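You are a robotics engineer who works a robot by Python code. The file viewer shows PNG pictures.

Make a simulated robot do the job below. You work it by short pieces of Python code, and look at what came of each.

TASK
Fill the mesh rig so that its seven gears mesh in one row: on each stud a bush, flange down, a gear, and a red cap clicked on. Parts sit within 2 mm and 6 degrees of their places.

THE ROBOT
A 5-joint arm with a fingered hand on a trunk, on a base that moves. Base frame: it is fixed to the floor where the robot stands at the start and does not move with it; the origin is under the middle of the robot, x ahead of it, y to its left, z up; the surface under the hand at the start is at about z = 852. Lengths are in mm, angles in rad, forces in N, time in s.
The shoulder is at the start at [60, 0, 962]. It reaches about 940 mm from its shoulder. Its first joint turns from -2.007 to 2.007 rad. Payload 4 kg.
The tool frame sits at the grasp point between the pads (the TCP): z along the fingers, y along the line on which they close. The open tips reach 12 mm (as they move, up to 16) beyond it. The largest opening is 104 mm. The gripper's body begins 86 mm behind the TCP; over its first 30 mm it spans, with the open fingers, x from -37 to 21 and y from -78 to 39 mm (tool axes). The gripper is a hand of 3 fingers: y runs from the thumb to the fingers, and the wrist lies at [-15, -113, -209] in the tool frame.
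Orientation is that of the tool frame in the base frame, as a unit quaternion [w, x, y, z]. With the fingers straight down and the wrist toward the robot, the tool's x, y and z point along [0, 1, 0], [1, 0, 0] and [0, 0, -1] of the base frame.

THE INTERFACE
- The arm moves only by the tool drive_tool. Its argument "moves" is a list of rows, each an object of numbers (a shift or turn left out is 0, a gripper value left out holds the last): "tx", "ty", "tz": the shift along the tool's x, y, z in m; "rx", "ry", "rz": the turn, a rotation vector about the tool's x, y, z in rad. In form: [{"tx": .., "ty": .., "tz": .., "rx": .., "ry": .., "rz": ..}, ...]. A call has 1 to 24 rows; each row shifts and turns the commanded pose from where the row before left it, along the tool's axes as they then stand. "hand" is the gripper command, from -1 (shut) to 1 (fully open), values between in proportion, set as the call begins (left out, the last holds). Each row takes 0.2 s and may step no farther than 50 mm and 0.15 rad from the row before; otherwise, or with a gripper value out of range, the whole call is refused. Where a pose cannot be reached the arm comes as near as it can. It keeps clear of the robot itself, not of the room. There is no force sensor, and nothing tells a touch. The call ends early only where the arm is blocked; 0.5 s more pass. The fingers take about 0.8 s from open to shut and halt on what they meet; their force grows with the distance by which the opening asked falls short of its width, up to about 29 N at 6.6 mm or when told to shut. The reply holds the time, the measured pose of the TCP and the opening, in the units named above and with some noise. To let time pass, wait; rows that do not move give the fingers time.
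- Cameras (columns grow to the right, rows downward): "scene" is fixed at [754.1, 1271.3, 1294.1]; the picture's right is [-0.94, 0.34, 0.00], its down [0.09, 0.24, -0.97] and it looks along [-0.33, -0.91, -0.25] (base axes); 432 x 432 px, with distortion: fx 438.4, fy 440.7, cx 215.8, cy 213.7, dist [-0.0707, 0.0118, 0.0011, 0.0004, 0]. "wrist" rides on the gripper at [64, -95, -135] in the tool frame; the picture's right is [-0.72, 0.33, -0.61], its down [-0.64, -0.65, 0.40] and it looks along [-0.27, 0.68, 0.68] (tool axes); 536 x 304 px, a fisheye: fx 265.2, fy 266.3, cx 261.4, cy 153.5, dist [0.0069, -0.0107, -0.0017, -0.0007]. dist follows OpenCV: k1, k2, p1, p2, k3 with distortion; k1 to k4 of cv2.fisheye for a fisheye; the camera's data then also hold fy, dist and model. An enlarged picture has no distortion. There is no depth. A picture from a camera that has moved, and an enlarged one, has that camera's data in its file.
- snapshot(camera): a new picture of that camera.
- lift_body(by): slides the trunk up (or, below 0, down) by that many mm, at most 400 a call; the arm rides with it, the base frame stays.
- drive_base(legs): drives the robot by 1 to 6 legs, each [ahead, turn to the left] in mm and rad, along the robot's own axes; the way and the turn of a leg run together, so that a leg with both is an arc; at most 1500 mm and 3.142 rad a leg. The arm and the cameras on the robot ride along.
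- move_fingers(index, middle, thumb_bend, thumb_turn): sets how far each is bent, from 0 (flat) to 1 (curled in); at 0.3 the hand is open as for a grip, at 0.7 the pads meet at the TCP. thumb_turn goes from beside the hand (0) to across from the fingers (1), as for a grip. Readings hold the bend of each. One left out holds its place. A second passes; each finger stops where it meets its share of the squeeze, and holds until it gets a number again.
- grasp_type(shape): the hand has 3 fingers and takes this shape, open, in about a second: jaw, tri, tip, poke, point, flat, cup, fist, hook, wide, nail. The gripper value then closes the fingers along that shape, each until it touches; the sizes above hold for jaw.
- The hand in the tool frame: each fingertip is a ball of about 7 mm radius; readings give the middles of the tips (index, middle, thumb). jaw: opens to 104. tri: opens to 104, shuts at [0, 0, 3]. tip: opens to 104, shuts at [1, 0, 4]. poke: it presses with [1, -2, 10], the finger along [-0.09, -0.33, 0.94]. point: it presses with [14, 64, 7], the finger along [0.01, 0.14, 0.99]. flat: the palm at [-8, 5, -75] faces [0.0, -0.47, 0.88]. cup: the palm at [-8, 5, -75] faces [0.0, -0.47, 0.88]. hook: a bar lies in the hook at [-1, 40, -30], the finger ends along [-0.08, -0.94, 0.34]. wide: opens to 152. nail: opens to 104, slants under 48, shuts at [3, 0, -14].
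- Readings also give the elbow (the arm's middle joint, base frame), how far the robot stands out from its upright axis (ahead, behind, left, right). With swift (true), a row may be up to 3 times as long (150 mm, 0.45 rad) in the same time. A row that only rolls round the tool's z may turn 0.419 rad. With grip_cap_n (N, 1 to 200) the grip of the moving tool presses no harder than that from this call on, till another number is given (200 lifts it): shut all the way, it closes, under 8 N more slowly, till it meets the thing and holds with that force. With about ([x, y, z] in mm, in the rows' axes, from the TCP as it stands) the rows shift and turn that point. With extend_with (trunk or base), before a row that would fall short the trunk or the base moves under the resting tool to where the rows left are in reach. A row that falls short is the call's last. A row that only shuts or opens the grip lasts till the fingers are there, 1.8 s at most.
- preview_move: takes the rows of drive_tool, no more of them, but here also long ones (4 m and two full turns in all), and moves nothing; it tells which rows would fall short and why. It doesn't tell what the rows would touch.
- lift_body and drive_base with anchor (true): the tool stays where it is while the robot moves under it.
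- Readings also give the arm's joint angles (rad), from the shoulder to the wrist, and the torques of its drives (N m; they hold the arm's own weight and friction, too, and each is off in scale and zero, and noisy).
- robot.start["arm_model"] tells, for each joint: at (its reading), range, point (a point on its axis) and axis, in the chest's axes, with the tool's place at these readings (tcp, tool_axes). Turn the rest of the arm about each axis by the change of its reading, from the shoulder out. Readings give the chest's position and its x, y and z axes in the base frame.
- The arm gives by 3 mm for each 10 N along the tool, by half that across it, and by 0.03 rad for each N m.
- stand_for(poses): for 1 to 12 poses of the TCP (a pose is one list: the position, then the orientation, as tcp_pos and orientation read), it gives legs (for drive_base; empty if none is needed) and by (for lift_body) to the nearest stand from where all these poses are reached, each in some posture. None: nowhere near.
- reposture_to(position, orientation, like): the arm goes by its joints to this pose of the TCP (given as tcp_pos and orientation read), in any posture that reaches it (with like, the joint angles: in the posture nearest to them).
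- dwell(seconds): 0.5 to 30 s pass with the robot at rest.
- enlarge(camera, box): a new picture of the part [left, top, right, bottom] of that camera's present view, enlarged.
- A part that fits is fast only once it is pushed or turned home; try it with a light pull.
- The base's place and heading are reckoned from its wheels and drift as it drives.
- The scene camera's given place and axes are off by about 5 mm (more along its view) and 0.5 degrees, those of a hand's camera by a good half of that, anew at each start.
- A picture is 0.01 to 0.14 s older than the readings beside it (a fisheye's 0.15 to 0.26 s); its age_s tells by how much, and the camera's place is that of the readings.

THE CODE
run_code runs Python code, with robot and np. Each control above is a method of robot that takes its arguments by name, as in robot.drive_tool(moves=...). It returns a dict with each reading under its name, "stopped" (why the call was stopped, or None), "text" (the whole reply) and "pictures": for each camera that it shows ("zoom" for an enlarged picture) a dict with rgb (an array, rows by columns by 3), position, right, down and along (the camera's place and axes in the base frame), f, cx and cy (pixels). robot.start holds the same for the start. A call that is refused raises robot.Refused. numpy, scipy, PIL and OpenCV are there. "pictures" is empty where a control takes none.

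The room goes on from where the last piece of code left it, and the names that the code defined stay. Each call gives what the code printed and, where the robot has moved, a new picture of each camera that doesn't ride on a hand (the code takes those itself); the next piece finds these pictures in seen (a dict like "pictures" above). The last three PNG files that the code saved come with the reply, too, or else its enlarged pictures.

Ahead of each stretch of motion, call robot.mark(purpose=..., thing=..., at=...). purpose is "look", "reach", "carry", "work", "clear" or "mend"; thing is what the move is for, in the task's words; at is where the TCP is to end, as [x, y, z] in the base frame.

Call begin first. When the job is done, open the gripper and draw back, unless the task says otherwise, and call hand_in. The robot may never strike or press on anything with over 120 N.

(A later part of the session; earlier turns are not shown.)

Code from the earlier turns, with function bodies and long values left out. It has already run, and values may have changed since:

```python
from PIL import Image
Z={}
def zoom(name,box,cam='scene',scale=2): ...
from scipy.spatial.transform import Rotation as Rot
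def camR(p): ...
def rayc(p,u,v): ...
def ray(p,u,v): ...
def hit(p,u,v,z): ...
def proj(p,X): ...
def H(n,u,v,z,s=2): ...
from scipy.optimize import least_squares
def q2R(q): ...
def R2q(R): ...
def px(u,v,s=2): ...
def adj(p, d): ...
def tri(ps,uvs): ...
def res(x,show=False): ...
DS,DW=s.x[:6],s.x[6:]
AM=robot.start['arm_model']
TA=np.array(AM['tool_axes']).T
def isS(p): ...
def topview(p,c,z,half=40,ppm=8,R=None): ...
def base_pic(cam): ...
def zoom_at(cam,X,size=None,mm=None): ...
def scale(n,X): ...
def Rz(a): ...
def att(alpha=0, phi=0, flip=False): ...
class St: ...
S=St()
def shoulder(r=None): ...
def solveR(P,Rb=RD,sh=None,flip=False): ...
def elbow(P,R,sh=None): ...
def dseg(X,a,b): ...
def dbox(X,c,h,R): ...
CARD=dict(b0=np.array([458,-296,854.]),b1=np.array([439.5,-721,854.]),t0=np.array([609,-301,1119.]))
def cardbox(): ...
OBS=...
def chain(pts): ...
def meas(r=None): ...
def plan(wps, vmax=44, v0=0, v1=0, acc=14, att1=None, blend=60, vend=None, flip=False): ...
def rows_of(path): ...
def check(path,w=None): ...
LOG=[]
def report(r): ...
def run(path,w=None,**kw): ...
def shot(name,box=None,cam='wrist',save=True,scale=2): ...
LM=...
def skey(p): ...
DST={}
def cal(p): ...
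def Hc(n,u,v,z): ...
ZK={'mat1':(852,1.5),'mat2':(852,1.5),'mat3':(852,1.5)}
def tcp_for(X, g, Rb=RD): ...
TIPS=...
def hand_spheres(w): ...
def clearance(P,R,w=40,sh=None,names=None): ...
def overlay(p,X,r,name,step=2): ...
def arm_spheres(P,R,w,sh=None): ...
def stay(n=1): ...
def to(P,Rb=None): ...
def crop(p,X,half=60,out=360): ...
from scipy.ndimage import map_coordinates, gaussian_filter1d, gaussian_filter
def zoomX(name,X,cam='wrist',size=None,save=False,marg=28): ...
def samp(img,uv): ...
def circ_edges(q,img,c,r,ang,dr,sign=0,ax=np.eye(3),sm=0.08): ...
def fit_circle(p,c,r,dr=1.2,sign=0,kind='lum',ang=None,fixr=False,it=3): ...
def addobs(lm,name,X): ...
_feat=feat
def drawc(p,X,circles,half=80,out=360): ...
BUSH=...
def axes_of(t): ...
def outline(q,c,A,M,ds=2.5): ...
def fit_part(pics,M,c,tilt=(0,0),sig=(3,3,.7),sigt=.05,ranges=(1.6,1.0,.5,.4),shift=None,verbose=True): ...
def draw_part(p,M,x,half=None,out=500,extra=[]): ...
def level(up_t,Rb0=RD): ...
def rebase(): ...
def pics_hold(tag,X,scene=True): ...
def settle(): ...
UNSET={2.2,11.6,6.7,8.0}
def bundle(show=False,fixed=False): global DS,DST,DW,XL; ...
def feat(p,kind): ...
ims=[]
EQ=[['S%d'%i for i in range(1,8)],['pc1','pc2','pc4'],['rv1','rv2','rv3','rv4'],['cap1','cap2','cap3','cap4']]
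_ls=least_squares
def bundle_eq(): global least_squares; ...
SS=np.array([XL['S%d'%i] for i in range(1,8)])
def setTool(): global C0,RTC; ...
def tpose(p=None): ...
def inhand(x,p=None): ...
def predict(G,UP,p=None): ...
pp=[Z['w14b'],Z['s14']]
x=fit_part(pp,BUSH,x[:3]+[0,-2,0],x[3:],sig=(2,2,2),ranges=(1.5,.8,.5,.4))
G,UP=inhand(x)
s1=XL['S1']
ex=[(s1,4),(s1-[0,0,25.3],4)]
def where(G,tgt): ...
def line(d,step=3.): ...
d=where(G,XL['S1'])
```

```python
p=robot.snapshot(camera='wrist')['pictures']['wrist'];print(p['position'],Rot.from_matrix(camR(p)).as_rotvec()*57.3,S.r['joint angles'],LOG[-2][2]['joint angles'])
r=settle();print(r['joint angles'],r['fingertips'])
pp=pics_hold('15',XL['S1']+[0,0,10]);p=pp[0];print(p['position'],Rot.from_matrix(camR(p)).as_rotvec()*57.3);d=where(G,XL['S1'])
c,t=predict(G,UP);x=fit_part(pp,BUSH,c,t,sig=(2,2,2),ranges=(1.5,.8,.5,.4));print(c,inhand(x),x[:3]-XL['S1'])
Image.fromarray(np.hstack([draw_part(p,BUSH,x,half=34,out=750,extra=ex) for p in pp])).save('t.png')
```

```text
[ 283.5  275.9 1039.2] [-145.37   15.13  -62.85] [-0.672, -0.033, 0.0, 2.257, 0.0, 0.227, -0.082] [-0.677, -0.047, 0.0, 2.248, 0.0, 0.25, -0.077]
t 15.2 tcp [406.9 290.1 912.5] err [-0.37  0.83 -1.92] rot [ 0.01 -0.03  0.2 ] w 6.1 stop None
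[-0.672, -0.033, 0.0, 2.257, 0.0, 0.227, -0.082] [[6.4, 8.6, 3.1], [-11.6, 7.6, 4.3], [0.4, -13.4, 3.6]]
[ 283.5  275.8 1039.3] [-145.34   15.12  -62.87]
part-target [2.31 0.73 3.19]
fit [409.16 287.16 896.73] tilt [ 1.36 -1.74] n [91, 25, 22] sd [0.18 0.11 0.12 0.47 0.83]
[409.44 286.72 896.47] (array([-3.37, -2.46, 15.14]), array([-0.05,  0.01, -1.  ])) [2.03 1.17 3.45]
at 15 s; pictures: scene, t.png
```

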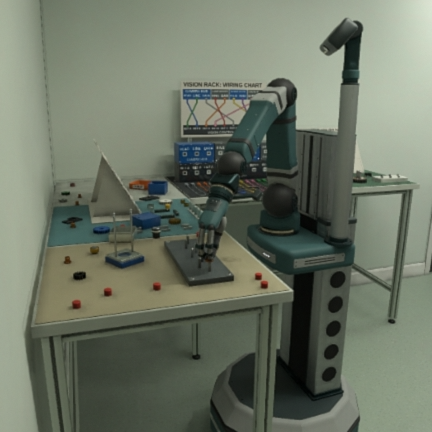

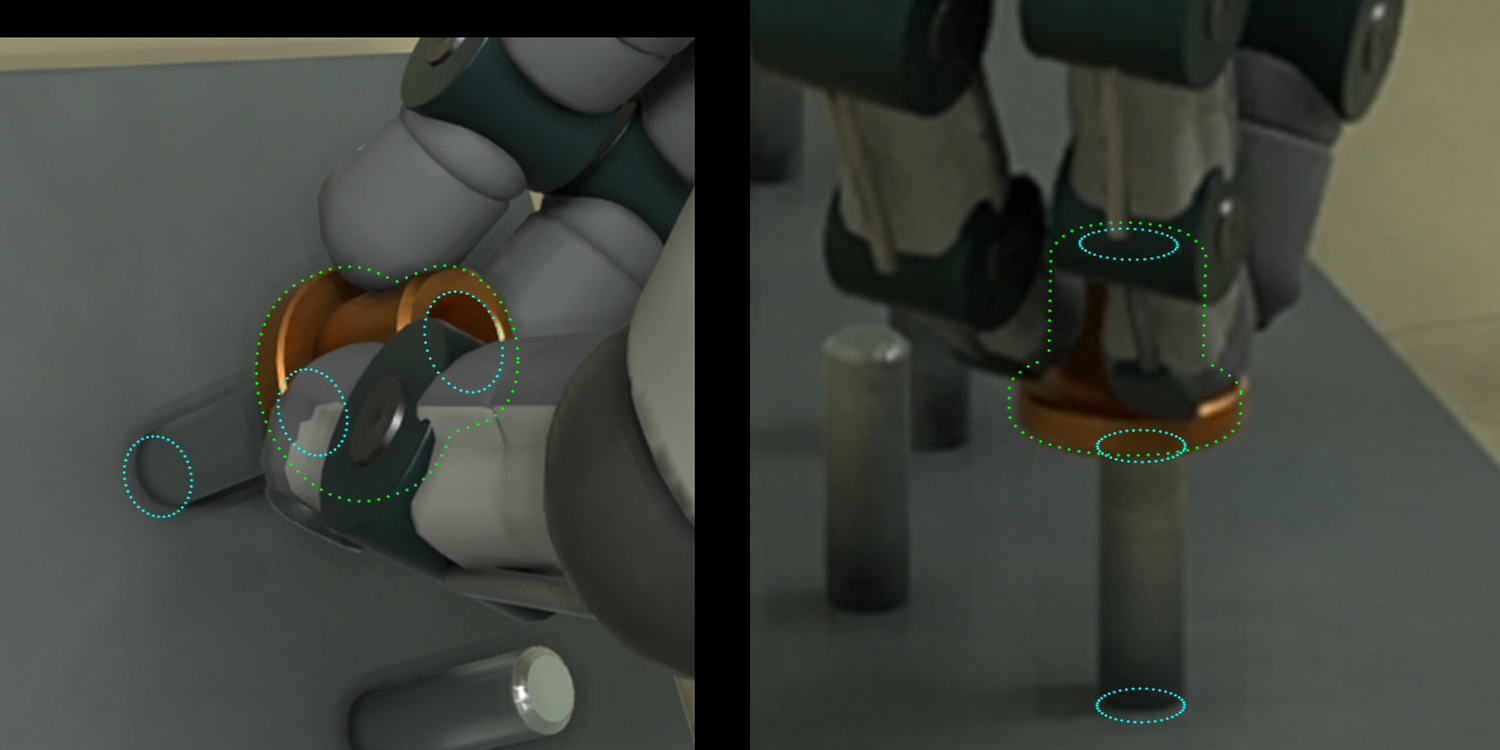

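```python
def FK(r):
    q=np.array(r['joint angles'])-np.array(AM['at']);R=np.eye(3);t=np.zeros(3)
    for i in (0,1,3,5,6):
        a=np.array(AM['axis'][i]);a=a/np.linalg.norm(a);p=np.array(AM['point'][i]);Ri=Rot.from_rotvec(a*q[i]).as_matrix();t=t+R@(p-Ri@p);R=R@Ri
    A=np.array(r['chest axes']).T
    return np.array(r['chest position'])+A@(R@np.array(AM['tcp'])+t),A@R@TA
for n in ['g','w1','w2','w3','w4','w5','w6','w13','w14','w15']:
    p=Z[n];P,R=meas(p['rd']);Pf,Rf=FK(p['rd']);Pt,Rt=tpose(p);c=p['cmd'][0] if 'cmd' in p else P
    print(n,'tcp-cmd',P-c,'fk-cmd',Pf-c,'cam-cmd',Pt-c,'rot cam-tcp',Rot.from_matrix(Rt@R.T).as_rotvec()*57.3,'cam-fk',Rot.from_matrix(Rt@Rf.T).as_rotvec()*57.3,p['rd']['chest position'])
for i in (2,3,4):
    n='w15s%d'%i;zoomX(n,XL['S%d'%i]);c,r,e=fit_circle(Z[n],XL['S%d'%i],4,dr=1.8,sign=-1,kind='stud',it=4);print(c-XL['S%d'%i],round(r,2),round(e,2))
xa=fit_part([Z['s14']],BUSH,[405.88,288.49,903.91],sig=(2,.01,2),sigt=.01);xb=fit_part([Z['s15']],BUSH,[407.5,286,896.7],sig=(2,.01,2),sigt=.01)
```

```text
g tcp-cmd [0. 0. 0.] fk-cmd [ 0.55 -0.46 -0.43] cam-cmd [ 0.7  -1.24 -1.76] rot cam-tcp [-0.06  0.02 -0.12] cam-fk [ 0.05 -0.   -0.1 ] [1.1, 0.6, 961.1]
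w1 tcp-cmd [ 1.7 -0.5  2.9] fk-cmd [ 3.11 -0.75  1.82] cam-cmd [ 2.99 -3.67  1.59] rot cam-tcp [-0.09 -0.03  0.05] cam-fk [-0.06 -0.04  0.07] [1.1, 0.7, 961.1]
w2 tcp-cmd [ 4.39 -0.65  1.2 ] fk-cmd [4.58 0.9  1.06] cam-cmd [ 4.29 -1.07  1.48] rot cam-tcp [ 0.02  0.04 -0.08] cam-fk [ 0.02 -0.04 -0.11] [1.2, 0.7, 961.1]
w3 tcp-cmd [ 4.29 -0.85  1.5 ] fk-cmd [ 4.54 -0.48  1.06] cam-cmd [ 4.28 -1.18  1.68] rot cam-tcp [ 0.02  0.04 -0.08] cam-fk [ 0.02 -0.04 -0.  ] [1.2, 0.7, 961.1]
w4 tcp-cmd [-1.26  0.21 -1.4 ] fk-cmd [-0.19  1.14 -0.85] cam-cmd [-1.09 -0.08 -1.69] rot cam-tcp [ 0.06 -0.01  0.13] cam-fk [-0.03  0.01  0.02] [1.2, 0.6, 961.1]
w5 tcp-cmd [-1.36  0.71 -0.1 ] fk-cmd [-0.02  0.91 -0.65] cam-cmd [-0.94 -0.72 -0.12] rot cam-tcp [-0.05 -0.02  0.15] cam-fk [-0.13  0.06  0.04] [1.1, 0.7, 961.1]
w6 tcp-cmd [-0.7 -1.  -1.6] fk-cmd [-0.09  0.21 -2.54] cam-cmd [-0.18 -0.16 -1.75] rot cam-tcp [-0.03  0.02  0.06] cam-fk [ 0.04 -0.   -0.04] [1.1, 0.7, 961.1]
w13 tcp-cmd [-0.43  1.04 -2.62] fk-cmd [-0.41  1.57 -3.13] cam-cmd [-1.65  1.16 -2.69] rot cam-tcp [ 0.18  0.07 -0.07] cam-fk [ 0.05 -0.03 -0.11] [1.1, 0.7, 961.1]
w14 tcp-cmd [-0.73  1.24 -2.42] fk-cmd [-0.44  1.64 -3.12] cam-cmd [-1.86  1.41 -2.5 ] rot cam-tcp [-0.13 -0.15 -0.11] cam-fk [ 0.04 -0.07 -0.04] [1.1, 0.7, 961.1]
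w15 tcp-cmd [-0.37  0.83 -1.92] fk-cmd [ 0.31  2.59 -3.24] cam-cmd [ 0.4   2.17 -2.66] rot cam-tcp [ 0.11 -0.1  -0.08] cam-fk [ 0.07 -0.13 -0.06] [1.1, 0.7, 961.1]
[1.31 0.56 0.  ] 4.05 0.03
[1.34 0.63 0.  ] 4.02 0.03
[1.23 0.75 0.  ] 4.04 0.05
fit [405.78 288.49 903.82] tilt [-0.    0.09] n [24] sd [0.25 0.01 0.17 0.56 0.55]
fit [407.85 286.   896.43] tilt [0.01 0.09] n [24] sd [0.26 0.01 0.16 0.56 0.55]
at 15 s; pictures: 113_zoom.png, 114_zoom.png, 115_zoom.png
```

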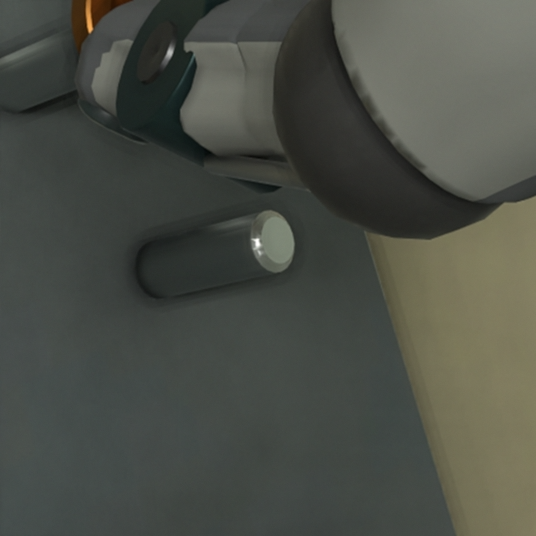

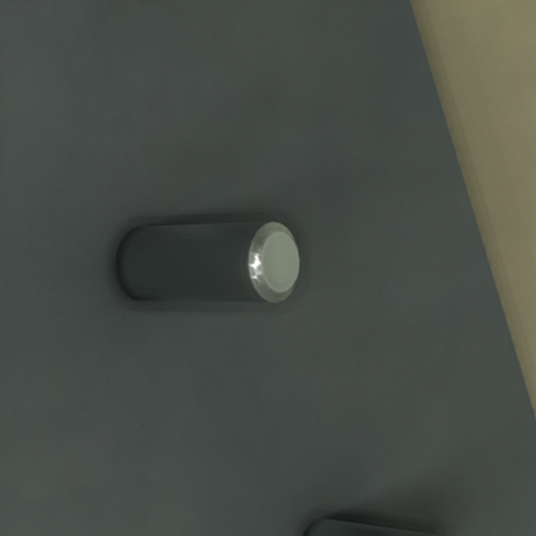

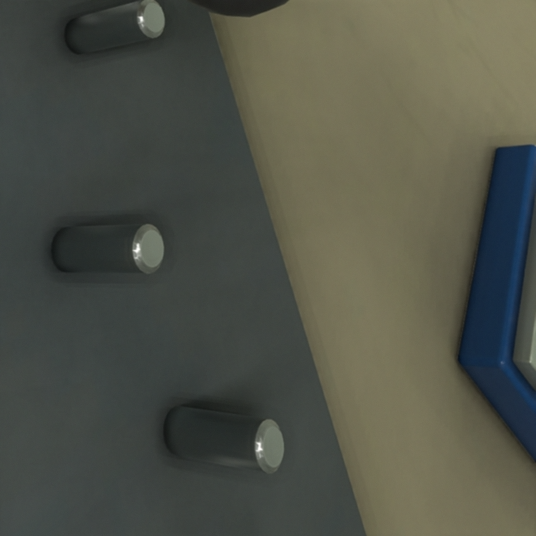

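```python
print(S.r['joint torques'])
r=run(to(S.P+[-.7,0,-1.5])+to(S.P+[-.7,0,-4])+to(S.P+[-.7,0,-7])+to(S.P+[-.7,0,-10]));print(r['joint torques'],r['fingertips'])
pp=pics_hold('16',XL['S1']+[0,0,0])
c,t=predict(G,UP);x=fit_part(pp[:1],BUSH,c,t,sig=(2,2,.5),ranges=(1.5,.8,.5,.4));print(c,inhand(x),x[:3]-XL['S1'])
xb=fit_part(pp[1:],BUSH,[407.1,286,886.5],sig=(2,.01,2),sigt=.02)
Image.fromarray(np.hstack([draw_part(p,BUSH,xx,half=34,out=750,extra=ex) for p,xx in zip(pp,(x,xb))])).save('t.png')
```

```text
[0.89, -9.69, -0.23, -5.83, 0.19, -0.62, 0.15]
t 16.5 tcp [406.3 289.7 901.9] err [-0.27  0.43 -2.52] rot [ 0.01 -0.03  0.14] w 7.4 stop None
[1.24, -9.79, 0.18, -5.83, 0.19, -0.94, 0.1] [[6.4, 8.6, 3.1], [-11.5, 7.7, 2.9], [0.4, -13.4, 3.6]]
fit [408.09 286.4  886.49] tilt [0.69 0.07] n [88, 25] sd [0.35 0.13 0.42 0.5  1.06]
[408.06 286.23 886.48] (array([-3.77, -2.42, 15.41]), array([-0.06,  0.04, -1.  ])) [ 0.97  0.41 -6.79]
fit [407.5  286.   887.85] tilt [-0.06  0.24] n [27] sd [0.25 0.01 0.18 0.97 0.96]
at 17 s; pictures: scene, t.png
```

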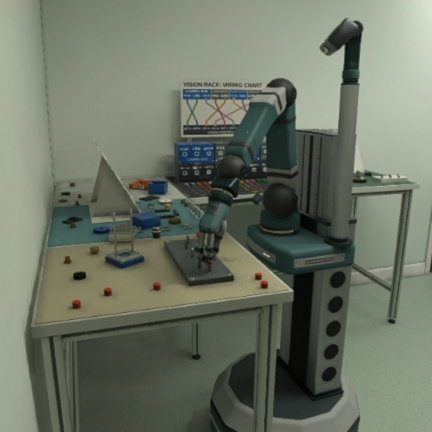

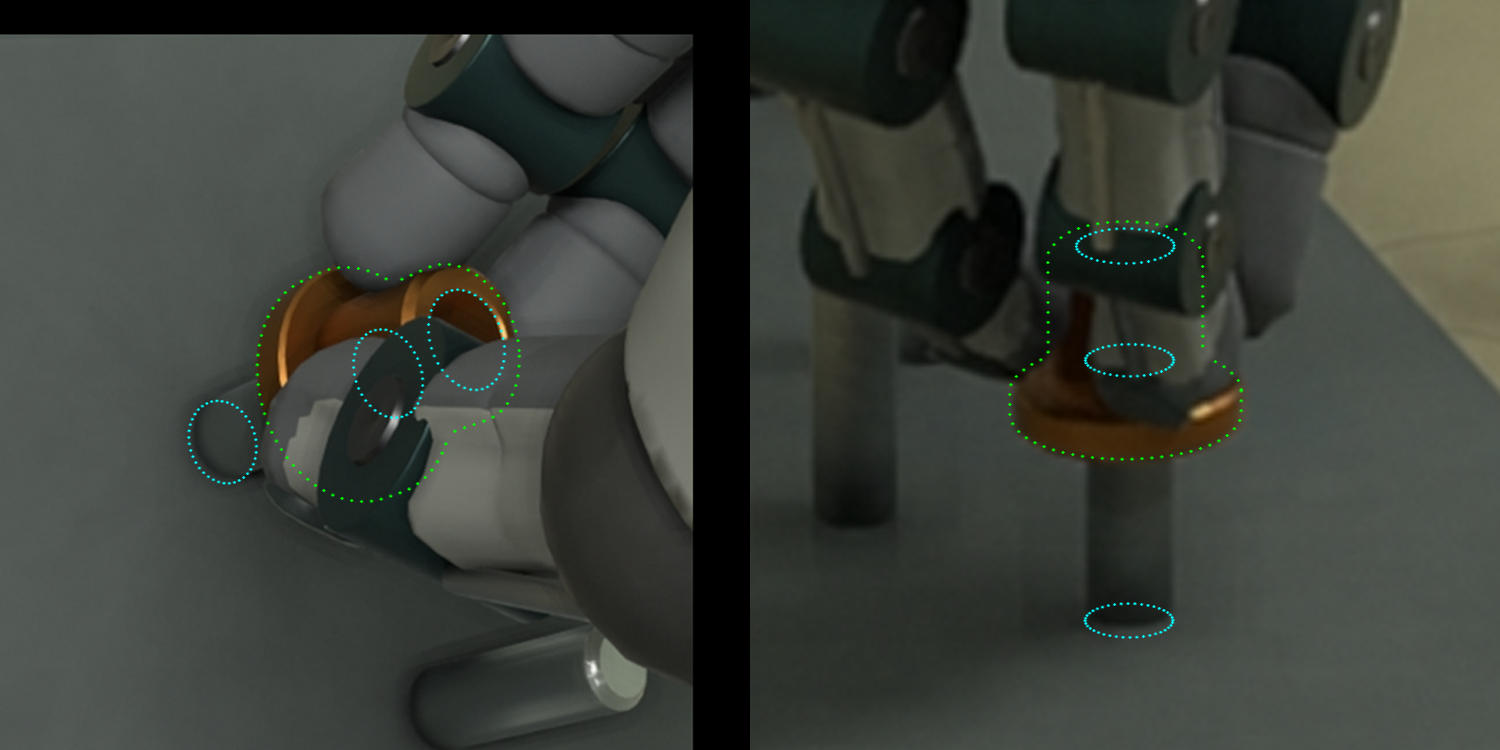

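```python
r=run(to(S.P+[0,0,-5])+to(S.P+[0,0,-11])+to(S.P+[0,0,-15])+to(S.P+[0,0,-17]));print(r['joint torques'],r['fingertips'])
robot.mark(purpose='clear',thing='bush',at=list(S.P+[0,0,40]))
r=run(stay(1),w=30);print(r['fingertips'])
pp=pics_hold('17',XL['S1']+[0,0,-10])
xb=fit_part(pp[1:],BUSH,[407.1,286,869],sig=(2,.01,2),sigt=.02)
Image.fromarray(np.hstack([draw_part(p,BUSH,xb,half=34,out=600,extra=ex) for p in pp])).save('t.png')
```

```text
t 17.8 tcp [405.9 291.5 883.6] err [-0.67  2.23 -3.82] rot [ 0.01 -0.03  0.16] w 5.4 stop None
[0.81, -9.45, -0.04, -5.22, 0.17, -0.77, 0.08] [[6.0, 7.6, 4.0], [-11.2, 8.4, 4.3], [0.4, -13.4, 3.6]]
t 19.0 tcp [406.1 291.5 883.5] err [-0.47  2.23 -3.92] rot [ 0.01 -0.03  0.16] w 30.6 stop None
[[6.1, 21.5, 3.7], [-10.8, 21.5, 3.6], [-0.1, -22.7, 2.6]]
fit [407.81 286.   869.24] tilt [0.07 0.14] n [21] sd [0.23 0.01 0.25 1.1  1.03]
at 19 s; pictures: scene, t.png
```

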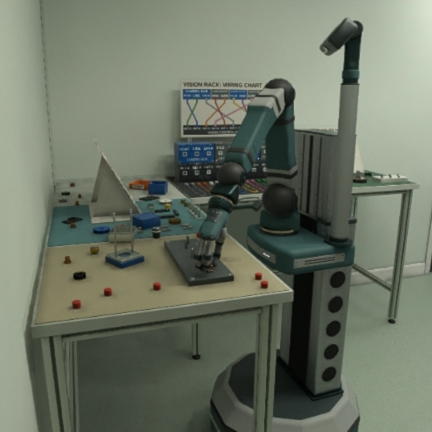

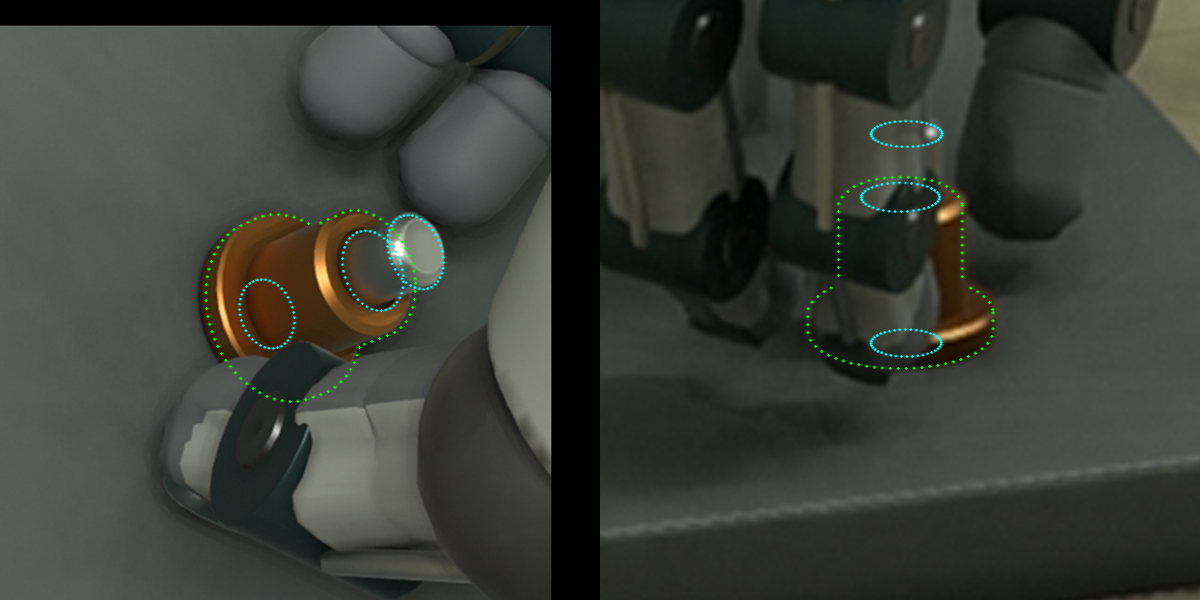

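```python
bundle(True);print()
print('cardfar',Hc('w1d',247,720,852),Hc('n',346,932,856),Hc('w1c',640,637,1116),Hc('n',790,378,1116))
for n in ['g','w1c','k']: print(n,proj(cal(Z[n]),[[591,-724,1116.5],[609,-300,1116.5]])*2)
print('B6',Hc('n',685,657,868.5),'B7',Hc('n',662,770,868.5),'brown',Hc('w1d',412,912,863),'cap7',Hc('w1d',528,924,864.5),'pcb',Hc('n',550,800,856),'white ring',Hc('n',435,850,860))
print('scrap',[Hc('h',*a,880) for a in [(695,830),(782,900),(778,1065),(668,1005)]],'bin',[Hc('c',*a,905) for a in [(246,163),(388,165),(412,140),(276,138)]],Hc('c',388,259,851))
print('leg',Hc('j',61,575,0),'t2',Hc('c',610,290,851),Hc('l',520,322,851),'edge',Hc('w6a',20,30,851),Hc('w6a',500,1060,851),Hc('i',818,548,851),Hc('c',390,112,851))
for z in(300,330,350): print(z,[Hc('j',u,v,z)[:2] for u,v in[(492,735),(600,705),(355,575)]])
for z in(860,):print('chest top',[Hc('j',u,v,z)[:2] for u,v in[(255,95),(400,195),(630,160)]])
print('chest bottom',[Hc('j',400,270,z) for z in (760,780,800)])
```

```text
cost 21.373539479027663 DS [ 1.56 -4.24 11.34] [-0.4   0.29 -0.3 ] DW [ 0.31  0.86 -6.33] [-0.19 -0.    0.04] sd [1.12 1.19 1.11] [0.15 0.09 0.1 ]
  0.0 [ 0.01 -0.02 -0.01] [ 0.  0. -0.]
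  2.2 [ 0.92  0.62 -1.7 ] [-0.09  0.02  0.11]
  5.2 [-0.01  0.01 -0.01] [-0. -0. -0.]
  11.6 [ 0.57  1.7  -0.99] [-0.03  0.02  0.12]
  13.9 [-0.    0.01  0.02] [-0.  0.  0.]
blue [ 625.27 -193.74  864.42]; gold [ 363.37 -219.42  865.01]; white [ 322.96 -521.1   864.09]; B1 [745.43 -24.33 869.52]; B2 [754.51 -75.3  869.63]; B3 [ 714.74 -280.28  869.98]; B4 [ 683.61 -622.6   866.43]; B5 [ 664.36 -769.19  865.27]; grey [ 739.82 -713.13  858.66]; green [ 723.47 -859.51  860.03]; pink [  684.56 -1053.72   862.03]; cardbase [ 649.84 -302.91  853.9 ]; cardbase2 [ 632.77 -734.01  847.19]; mat1 [ 779.44 -616.01  851.26]; mat2 [800.35 -96.4  852.06]; mat3 [ 211.32 -590.25  851.35]; tan1 [800.76 -80.26 852.62]; bx1 [ 494.33 -210.81  887.69]; bx2 [ 443.61 -231.6   887.77]; tube1 [ 262.22 -247.94  885.77]; tube4 [ 257.84 -373.17  886.42]; ycap [ 335.25 -437.61  866.12]; nut1 [ 252.28 -501.54  864.92]; nut2 [ 254.26 -442.54  865.11]; bplate [ 371.91 -627.11  866.18]; ridge0 [ 608.49 -300.67 1116.6 ]; cap6 [ 552.97 -202.51  865.41]; bkt1 [ 735.81 -344.22  858.09]; bkt2 [ 691.87 -377.36  858.53]; leg1 [ 635.65 -385.7   855.94]; leg2 [ 626.02 -634.44  857.23]; cardb0 [ 458.37 -294.77  859.25]; B1n [744.53  66.88 869.89]; lensY [666.08  14.35 870.96]; tray1 [614.83 -66.29 881.93]; jig1 [640.89  94.93 874.61]; S1 [406.99 286.41 894.08]; S2 [423.23 255.26 893.95]; S3 [404.46 217.47 893.74]; S4 [419.34 175.84 893.69]; S5 [396.76 140.16 893.32]; S6 [414.37  99.62 893.28]; S7 [397.27  62.11 893.25]; rv1 [367.96 321.5  871.64]; rv2 [462.13 317.95 871.71]; rv3 [450.18  26.63 870.42]; rv4 [355.9   30.78 870.57]; pc1 [358.5  331.04 868.81]; pc2 [472.35 326.43 868.  ]; pc4 [345.22  22.22 867.53]; cap1 [295.25 339.38 866.95]; cap4 [662.41 306.46 866.32]; cap3 [548.82 314.32 866.96]; cap2 [303.05 388.36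 866.98]; 
cardfar [ 633.05 -726.28  852.  ] [ 439.29 -713.83  856.  ] [ 586.55 -640.88 1116.  ] [ 592.35 -674.9  1116.  ]
g [[1160.98  254.95]
 [ 772.77  222.15]]
w1c [[666.19 621.69]
 [366.98 611.02]]
k [[226.41 193.94]
 [261.99 266.56]]
B6 [ 509.02 -974.77  868.5 ] B7 [ 464.49 -929.52  868.5 ] brown [ 577.13 -811.78  863.  ] cap7 [ 573.9 -906.6  864.5] pcb [ 463.13 -857.08  856.  ] white ring [ 457.82 -769.54  860.  ]
scrap [array([ 418.17, -880.07,  880.  ]), array([ 358.74, -963.18,  880.  ]), array([ 279.73, -904.59,  880.  ]), array([ 337.48, -806.43,  880.  ])] bin [array([ 358.49, -706.54,  905.  ]), array([ 287.96, -677.48,  905.  ]), array([ 258.55, -742.91,  905.  ]), array([ 328.32, -772.03,  905.  ])] [ 286.36 -689.55  851.  ]
leg [ 157.15 -628.6     0.  ] t2 [ 194.31 -580.37  851.  ] [-144.57 -559.5   851.  ] edge [245.11 380.82 851.  ] [227.79  39.74 851.  ] [244.35 425.66 851.  ] [  180.68 -1119.67   851.  ]
300 [array([ -6.07, 189.55]), array([-127.21,  187.43]), array([ -7.31, -84.25])]
330 [array([ 16.67, 221.83]), array([-100.82,  219.77]), array([ 15.48, -43.72])]
350 [array([ 31.84, 243.35]), array([-83.22, 241.33]), array([ 30.66, -16.7 ])]
chest top [array([131.15, -77.1 ]), array([137.36, 215.78]), array([-90.83, 203.65])]
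chest bottom [array([ 90.19, 141.85, 760.  ]), array([114.79, 183.64, 780.  ]), array([139.38, 225.43, 800.  ])]
at 19 s; pictures: none, as the robot has not moved
```

```python
bundle_eq();setTool()
CARD.update(b0=np.array([457,-294.5,856.]),b1=np.array([438,-720,856.]),t0=np.array([609,-301,1117.]))
CB=cardbox();OBS['card']=lambda X:dbox(X,*CB)
FAR={'B4':(683.6,-622.6,863,28),'B5':(664.4,-768,863,28),'grey':(740,-708,860,48),'green':(723.5,-856,860,52),'brown':(577,-812,860,62),'cap7':(574,-907,860,32),'B6':(509,-975,863,28),'B7':(464.5,-930,863,28)}
def best(X,w,Rb,shs,flip=False,names=('wall','card','cardleg','bin','scrap')):
    out=(-1e9,)
    for sh in shs:
        R=solveR(X,Rb,sh,flip);P=np.array(X)-R@[-2.3,-1.5,3.7];R=solveR(P,Rb,sh,flip)
        c=clearance(P,R,w,sh,names)
        if 'reach' in c: continue
        m=min(c.values())
        if m>out[0]: out=(m,sh,min(c,key=c.get))
    return out
shs=[np.array([x,y,z],float) for x,y in[(285,-270),(200,-270),(285,-150),(100,-270)] for z in range(1100,1480,60)]
for n,(x_,y_,z_,w) in FAR.items():
    s=n+': '
    for al in(-20,-10,0,10,20,30,37):
        o=best((x_,y_,z_),w,att(np.radians(al)),shs);s+=f'a{al}:'+(f'{o[0]:.0f}{o[2][:4]}@{o[1][0]:.0f},{o[1][1]:.0f},{o[1][2]:.0f}' if len(o)>1 else '-')+'  '
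    print(s)
```

```text
cost 24.823351993774473 DS [ 1.63 -2.1  13.29] [-0.33  0.27 -0.27] DW [ 0.05  1.62 -5.91] [-0.15  0.02  0.02] sd [1.07 1.18 1.05] [0.13 0.09 0.09]
  0.0 [ 0.02 -0.03 -0.02] [ 0.  0. -0.]
  2.2 [ 0.97  0.45 -1.93] [-0.12  0.03  0.1 ]
  5.2 [-0.01  0.02 -0.02] [-0. -0. -0.]
  11.6 [ 0.59  2.   -0.23] [ 0.08 -0.03  0.1 ]
  13.9 [-0.01  0.01  0.04] [ 0. -0.  0.]
[  65.24 -101.66 -139.08]
B4: a-20:-32card@285,-150,1340  a-10:-31card@285,-150,1160  a0:-31card@200,-270,1460  a10:-12card@285,-150,1400  a20:17card@285,-270,1400  a30:33wall@285,-270,1160  a37:29card@285,-270,1400  
B5: a-20:-32card@285,-150,1340  a-10:-32card@285,-270,1400  a0:-31card@285,-150,1100  a10:-22card@285,-270,1400  a20:1card@285,-270,1340  a30:18card@285,-270,1280  a37:17card@285,-270,1340  
grey: a-20:-31card@100,-270,1280  a-10:-18card@285,-270,1400  a0:1card@285,-150,1280  a10:-5wall@285,-150,1100  a20:-13wall@285,-150,1100  a30:-26wall@285,-270,1100  a37:27wall@285,-270,1100  
green: a-20:-32card@200,-270,1100  a-10:-28card@285,-270,1280  a0:-6card@285,-270,1280  a10:7wall@285,-270,1220  a20:-  a30:-  a37:-11card@285,-270,1160  
brown: a-20:-17card@100,-270,1100  a-10:-7card@100,-270,1100  a0:4card@100,-270,1100  a10:18card@100,-270,1100  a20:32card@200,-270,1100  a30:43card@285,-270,1340  a37:9card@100,-270,1100  
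cap7: a-20:22card@100,-270,1100  a-10:40card@200,-270,1100  a0:56card@200,-270,1100  a10:76card@200,-270,1220  a20:74card@285,-270,1220  a30:-  a37:53card@285,-270,1280  
B6: a-20:62scra@285,-150,1100  a-10:61scra@285,-270,1100  a0:62scra@285,-270,1100  a10:64scra@285,-270,1100  a20:-  a30:-  a37:-  
B7: a-20:28scra@100,-270,1100  a-10:28scra@100,-270,1100  a0:28scra@100,-270,1100  a10:28scra@100,-270,1100  a20:25scra@200,-270,1100  a30:22scra@285,-270,1100  a37:29scra@200,-270,1100
at 19 s; pictures: none, as the robot has not moved
```

```python
GB=np.array([-2.3,-1.0,3.7])
Rb=att(np.radians(-1))
tg=tcp_for([*XL['B3'][:2],866+26],GB,Rb)
path=plan([S.P+[0,0,75],(480,0,975),(700,-170,965),tg+[0,6,25],tg],blend=[45,130,80,20],att1=Rb);print(len(path),check(path,30),tg)
P=tcp_for([*XL['B3'][:2],866],GB,Rb);print({k:round(v) for k,v in clearance(P,solveR(P,Rb),30).items() if v<40})
print(robot.preview_move(moves=rows_of(path[:24]))['text'])
```

```text
20 {'card': 16, 'rig': -6} [ 716.18 -278.86  895.72]
{'card': 19}
every row is in reach
fingertips at the last pose, as now bent (base frame): [[737.0, -282.0, 891.0], [730.0, -297.0, 891.0], [693.0, -269.0, 891.0]]
at 19 s; pictures: scene
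```

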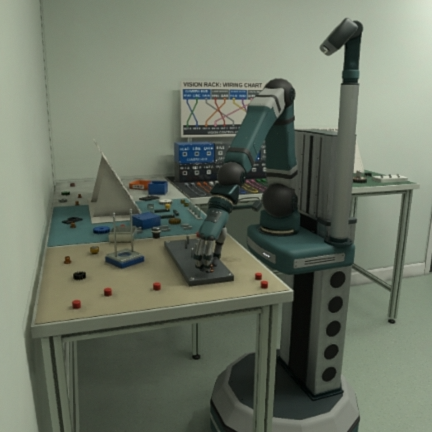

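```python
SS=np.array([XL['S%d'%i] for i in range(1,8)])
OBS['rig']=lambda X:np.min([dseg(X,(s[0],s[1],868),(s[0],s[1],891))-4 for s in SS],0)
robot.mark(purpose='reach',thing='bush',at=list(P))
r=run(path);r=settle()
shot('w18',save=False);zoomX('w18b',XL['B3'],save=True);shot('w18a',[200,100,536,304]);zoomX('s18',XL['B3']+[0,0,10],'scene',save=True)
print(tpose()[0]-S.P)
```

```text
t 23.6 tcp [ 714.1 -278.6  895. ] err [-2.08  0.26 -0.72] rot [ 0.02 -0.17 -0.26] w 30.6 stop None
t 24.1 tcp [ 714.  -278.6  895. ] err [-2.18  0.26 -0.72] rot [ 0.02 -0.17 -0.26] w 30.6 stop None
[-1.73 -1.11 -2.67]
at 24 s; pictures: scene, w18b.png, w18a.png, s18.png
```

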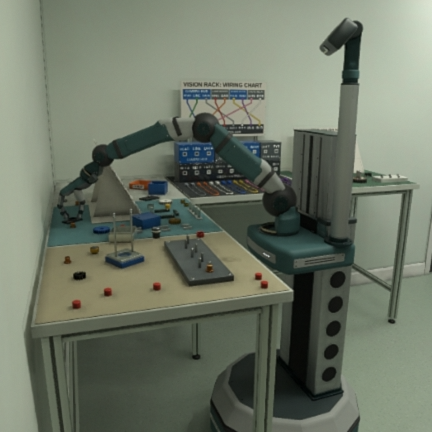

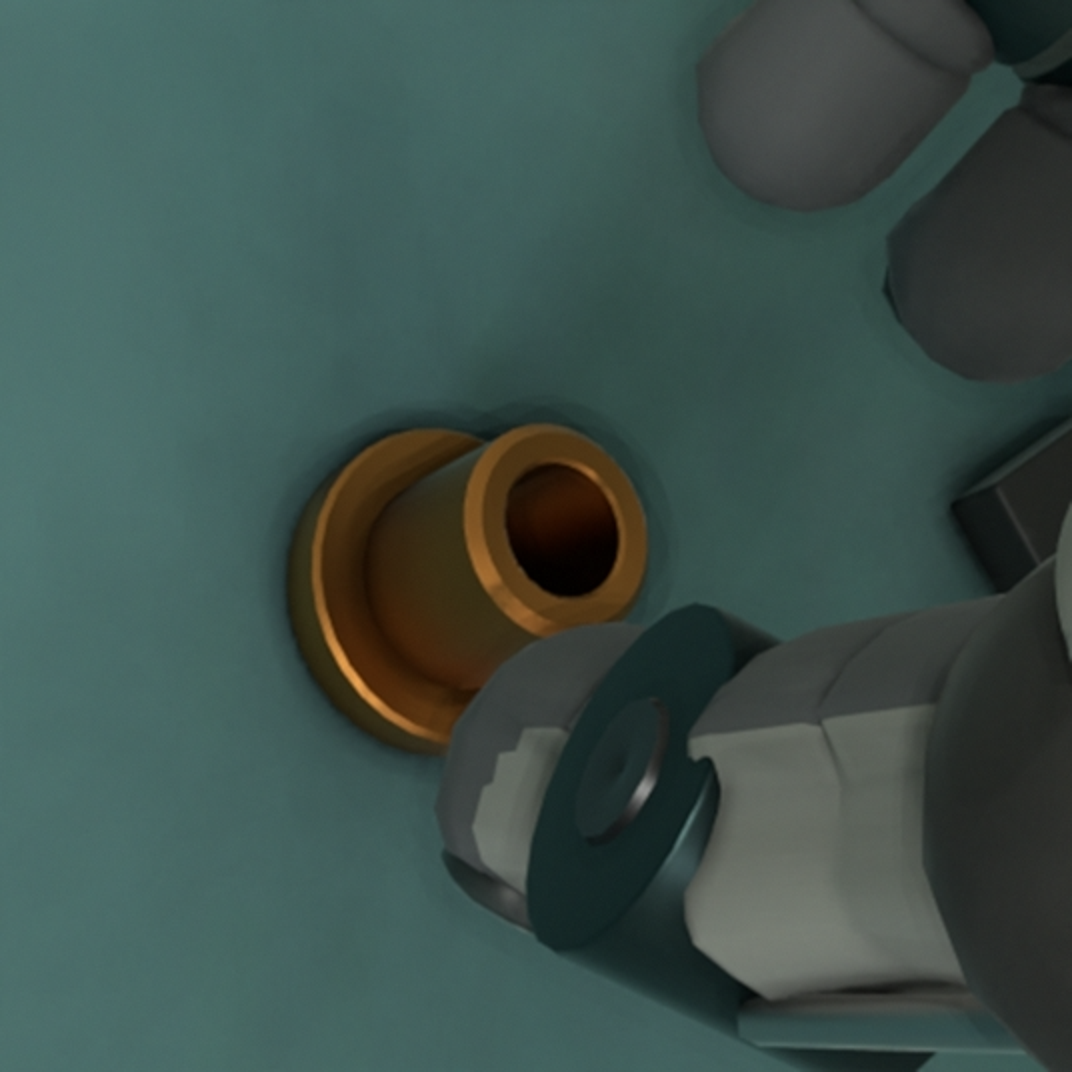

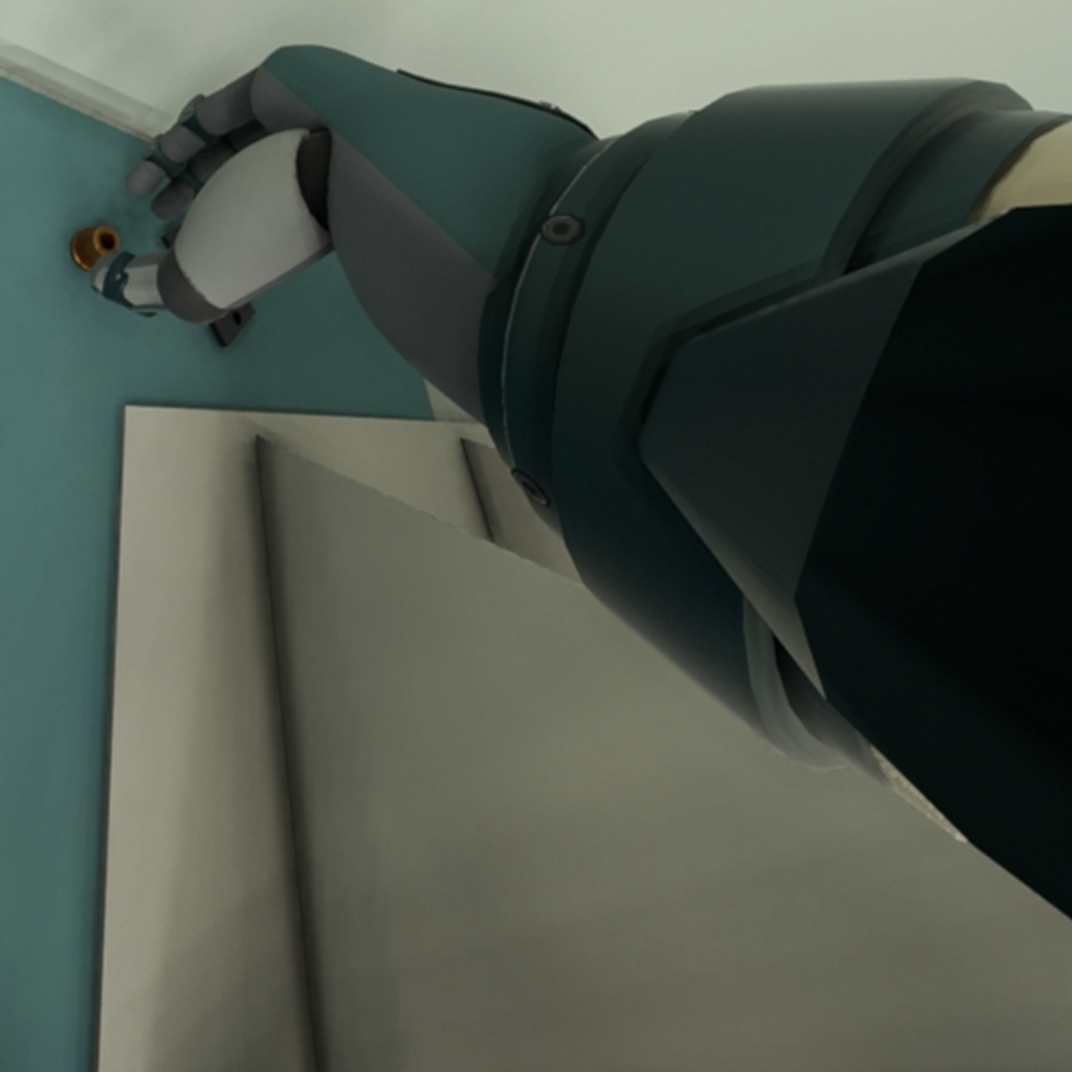

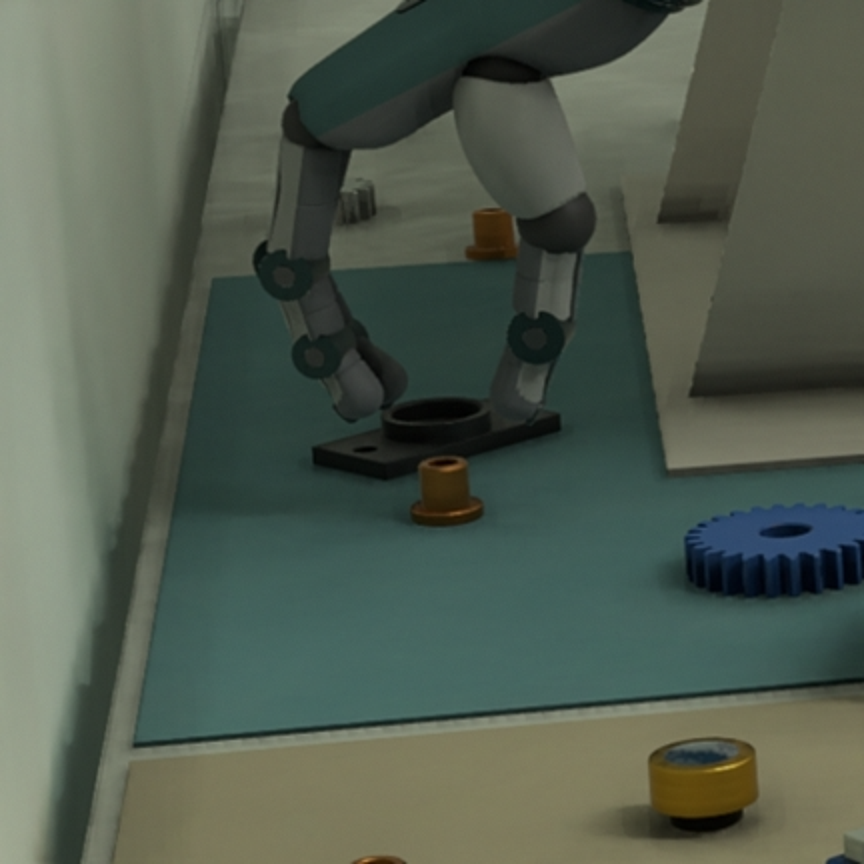

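```python
def standing(p,M,c,sigz=2.):
    x=fit_part([p],M,c,sig=(3,3,sigz),sigt=.002,ranges=(2.5,1.2,.6,.4));return x
x=standing(Z['w18b'],BUSH,XL['B3']-[0,0,16.5]);g,_=inhand(x,Z['w18b']);print(g)
im1=draw_part(Z['w18b'],BUSH,x)
x5=fit_part([Z['w5b']],BUSH,tpose(Z['w5b'])[0]+tpose(Z['w5b'])[1]@[-3.5,-1.5,15.8],sig=(2,2,1));print('first grasp',inhand(x5,Z['w5b']))
Image.fromarray(np.hstack([im1,draw_part(Z['w5b'],BUSH,x5)])).save('t.png')
GT=np.array([-3.3,-1.5,16.0])
P,R=tpose(Z['w18b']);d=R@(g-GT);print(d)
```

```text
fit [ 713.39 -281.41  852.82] tilt [ 0.01 -0.05] n [122, 38] sd [0.15 0.22 0.37 0.11 0.11]
[-1.82 -1.17 40.21]
fit [751.87 -75.45 854.35] tilt [0.04 0.11] n [123, 33] sd [0.34 0.24 0.54 0.47 0.45]
first grasp (array([-3.46, -1.92, 14.94]), array([-0.,  0., -1.]))
[  1.37   1.05 -24.19]
at 24 s; pictures: t.png
```

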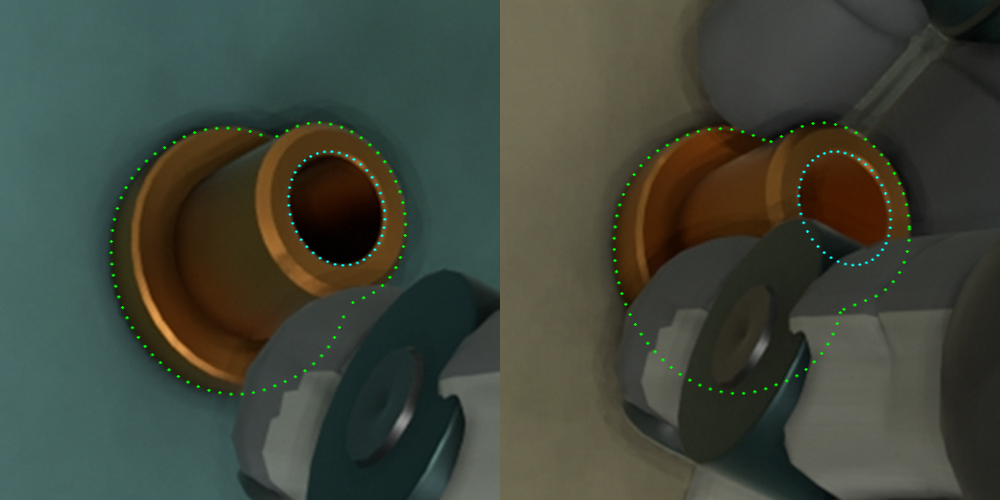

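```python
def descend(d,w=None,**k):
    d=np.array(d,float);P=S.P.copy();L=abs(d[2]);n=max(2,int(np.ceil(np.sqrt(L/1.5))));out=[]
    for i in range(1,n+1):
        u=i/n;s=u*u*(3-2*u);s=.5*s+.5*(1-(1-u)**2);h=min(1,1.8*u);out+=to(P+[d[0]*h,d[1]*h,d[2]*s])
    return run(out,w,**k)
descend([1.4,1.0,-24.6])
r=run(stay(1),w=0,grip_cap_n=10);S.w=14;print(r['bend'],r['fingertips'])
assert 3.5<r['width']<11
G0=np.array([-3.6,-2.4,15.3]);UP0=np.array([-.045,.035,-1]);ERIG=np.array([-.5,1,-2.5])
Rb=level(UP0);tg=tcp_for([*SS[1,:2],904.5],G0,Rb)-ERIG
robot.mark(purpose='carry',thing='bush',at=list(tg-[0,0,35]))
path=plan([S.P+[0,5,85],(690,-160,965),(470,10,970),tg+[0,-10,40],tg],blend=[40,80,130,28],att1=Rb);print(len(path),check(path,14))
assert min(check(path,14).values())>8
run(path);r=settle();print(r['fingertips'])
```

```text
t 25.5 tcp [ 716.  -276.9  869.7] err [-1.58  0.96 -1.42] rot [ 0.27 -0.13 -0.19] w 30.6 stop None
t 27.0 tcp [ 716.2 -277.1  869.7] err [-1.38  0.76 -1.42] rot [ 0.01 -0.16 -0.13] w 5.9 stop None
[0.69, 0.69, 0.66, 1.0] [[6.1, 8.6, 3.6], [-11.6, 8.5, 4.8], [0.3, -14.0, 2.5]]
20 {'card': 18, 'rig': 20}
t 31.6 tcp [421.4 260.4 920.4] err [-1.38  1.98 -1.8 ] rot [ 0.24 -0.13 -0.05] w 3.9 stop None
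t 32.1 tcp [421.6 260.7 920.2] err [-1.18  2.28 -2.  ] rot [ 0.34 -0.18  0.06] w 4.0 stop None
[[6.2, 7.0, 3.9], [-11.6, 8.5, 4.8], [-0.1, -12.0, 3.0]]
at 32 s; pictures: scene
```

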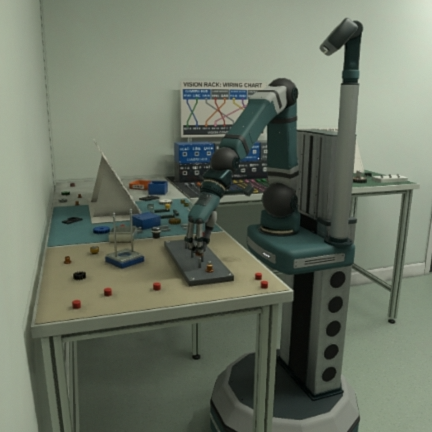

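```python
def locate(tag,ids,pri=.8,dr=2.,pre=None,show=None):
    # shift of the wrist camera (base axes) from the stud tops in view; returns information matrix
    key=round(S.r['time_s'],2);shot('w'+tag,save=False);Rc=camR(Z['w'+tag]);d0=np.zeros(3) if pre is None else np.array(pre,float)
    DST[key]=np.r_[Rc.T@d0,0,0,0];A=np.eye(3)/pri**2;b=np.zeros(3);ims=[]
    for i in ids:
        n='w%ss%d'%(tag,i);X=SS[i-1];zoomX(n,X-d0,size=70)
        c,r,e=fit_circle(Z[n],X,4,dr=dr,sign=-1,kind='stud',it=4);ok=abs(r-4.03)<.15 and e<.08
        print(' stud',i,c-X,round(r,2),round(e,2),ok);ims.append(drawc(Z[n],c,[(c,r)],half=70,out=250))
        if ok:
            v=c-cal(Z[n])['position'];v/=np.linalg.norm(v);M=(np.eye(3)-np.outer(v,v))/.15**2;A+=M;b+=M@(X-c)
    d=d0+np.linalg.solve(A,b);DST[key]=np.r_[Rc.T@d,0,0,0];print(' camera shift',d)
    if show: Image.fromarray(np.hstack(ims)).save(show+'.png')
    return A,d
def fit_part(pics,M,c,tilt=(0,0),sig=(3,3,.7),sigt=.05,ranges=(1.6,1.0,.5,.4),info=None,verbose=True):
    c0=np.array(c,float);x=np.r_[c0,tilt,0,0,0];x0=x.copy();Q=[cal(p) for p in pics];F=[feat(p,M['kind']) for p in pics];LUM=[feat(p,'lum') for p in pics]
    Lc=np.eye(3)*1e3 if info is None else np.linalg.cholesky(info).T
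    for rg in ranges:
        dat=[];A=axes_of(x[3:5])
        for q,img,lum in zip(Q,F,LUM):
            wv=0. if isS(q) else 1.;cc=x[:3]-wv*x[5:]
            k=q['f']/((cc-q['position'])@camR(q))[2];L,N=outline(q,cc,A,M);uv=proj(q,cc+L@A.T)
            tt=np.arange(-rg*k-3,rg*k+3.01,.25);pr=samp(img,uv[:,None,:]+N[:,None,:]*tt[None,:,None])[...,0]
            g=-gaussian_filter1d(pr,3,axis=1,order=1,mode='nearest');g[:,:12]=0;g[:,-12:]=0;j=np.clip(g.argmax(1),12,len(tt)-13);i=np.arange(len(j))
            ok=(pr[i,j-10]>M['thr'])&(pr[i,j+10]<pr[i,j-10]-25)&(j>12)&(j<len(tt)-13)
            dat.append((q,L[ok],N[ok],(uv+N*tt[j][:,None])[ok],k,wv))
            for r,z in M['rim']:
                if k<4: continue
                a=np.linspace(0,2*np.pi,60,endpoint=False);D=np.c_[np.cos(a),np.sin(a),0*a];L=D*r+[0,0,z];uv=proj(q,cc+L@A.T)
                tg=np.roll(uv,-1,0)-np.roll(uv,1,0);N=np.c_[tg[:,1],-tg[:,0]];N/=np.linalg.norm(N,axis=1)[:,None];N*=np.sign(np.sum(N*(uv-uv.mean(0)),1))[:,None]
                t2=np.arange(-min(rg,.7)*k-3,min(rg,.7)*k+3.01,.25);U=uv[:,None,:]+N[:,None,:]*t2[None,:,None];pl=samp(lum,U)[...,0];po=samp(img,U)[...,0]
                g=gaussian_filter1d(pl,3,axis=1,order=1,mode='nearest');g[:,:12]=0;g[:,-12:]=0;j=np.clip(g.argmax(1),12,len(t2)-13);i=np.arange(60)
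                ok=(po[i,j-10]>M['thr'])&(po[i,j+10]>M['thr'])&(g[i,j]>.4)&(j>12)&(j<len(t2)-13)
                dat.append((q,L[ok],N[ok],(uv+N*t2[j][:,None])[ok],k,wv))
        def f(x):
            A=axes_of(x[3:5]);r=[np.sum((proj(q,x[:3]-wv*x[5:]+L@A.T)-E)*N,1)/k/(.12 if k>4 else .25) for q,L,N,E,k,wv in dat if len(L)]
            r=np.concatenate(r);r=np.sign(r)*np.sqrt(np.log1p(r*r))*.5
            return np.r_[r,(x[:3]-c0)/sig,(x[3:5]-x0[3:5])/sigt,Lc@x[5:]]
        s=least_squares(f,x,x_scale=[1,1,1,.05,.05,1,1,1]);x=s.x
    if verbose: print('fit',x[:3],'tilt',x[3:5]*57.3,'n',[len(d[1]) for d in dat],'sd',np.sqrt(np.diag(np.linalg.inv(s.jac.T@s.jac)))[:5]*[1,1,1,57.3,57.3],'cam',x[5:],'cost',round(s.cost,1))
    if info is not None:
        p=[p for p in pics if not isS(p)][0];DST[skey(p)]=DST.get(skey(p),np.zeros(6))+np.r_[camR(p).T@x[5:],0,0,0]
    return x[:5]
def tpose(p=None):
    if p is None: p=robot.snapshot(camera='wrist')['pictures']['wrist'];p['rd']=S.r
    q=cal(p);R=camR(q)@RTC.T;return q['position']-R@C0,R
def measure_held(tag,M,i,ids,G,UP,scene=True,pre=None,pri=.8,half=34):
    A,d=locate(tag,ids,pre=pre,pri=pri);pp=pics_hold(tag,SS[i-1]+[0,0,10],scene)
    c,t=predict(G,UP);x=fit_part(pp,M,c,t,sig=(2,2,1),ranges=(1.5,.8,.5,.4),info=A);g,u=inhand(x);print('in hand',g,u,'offset',x[:3]-SS[i-1])
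    ex=[(SS[i-1],4),(SS[i-1]-[0,0,24.5],4)]
    Image.fromarray(np.hstack([draw_part(p,M,x,half=half,out=600,extra=ex) for p in pp])).save('t.png');return x,g,u
x,G,UP=measure_held('19',BUSH,2,[1,3,4],G0,UP0)
```

```text
stud 1 [-1.33  0.68  0.  ] 3.98 0.03 True
 stud 3 [-1.23  1.12  0.  ] 3.98 0.03 True
 stud 4 [-1.44  1.36  0.  ] 3.99 0.03 True
 camera shift [ 0.63 -0.89  0.93]
fit [424.16 255.45 903.87] tilt [-1.18 -1.27] n [65, 20, 26] sd [0.22 0.15 0.12 0.49 1.08] cam [-0.    0.01 -0.01] cost 7.6
in hand [-4.9  -1.47 16.77] [-0.01  0.04 -1.  ] offset [ 0.77  0.57 10.58]
at 32 s; pictures: t.png
```

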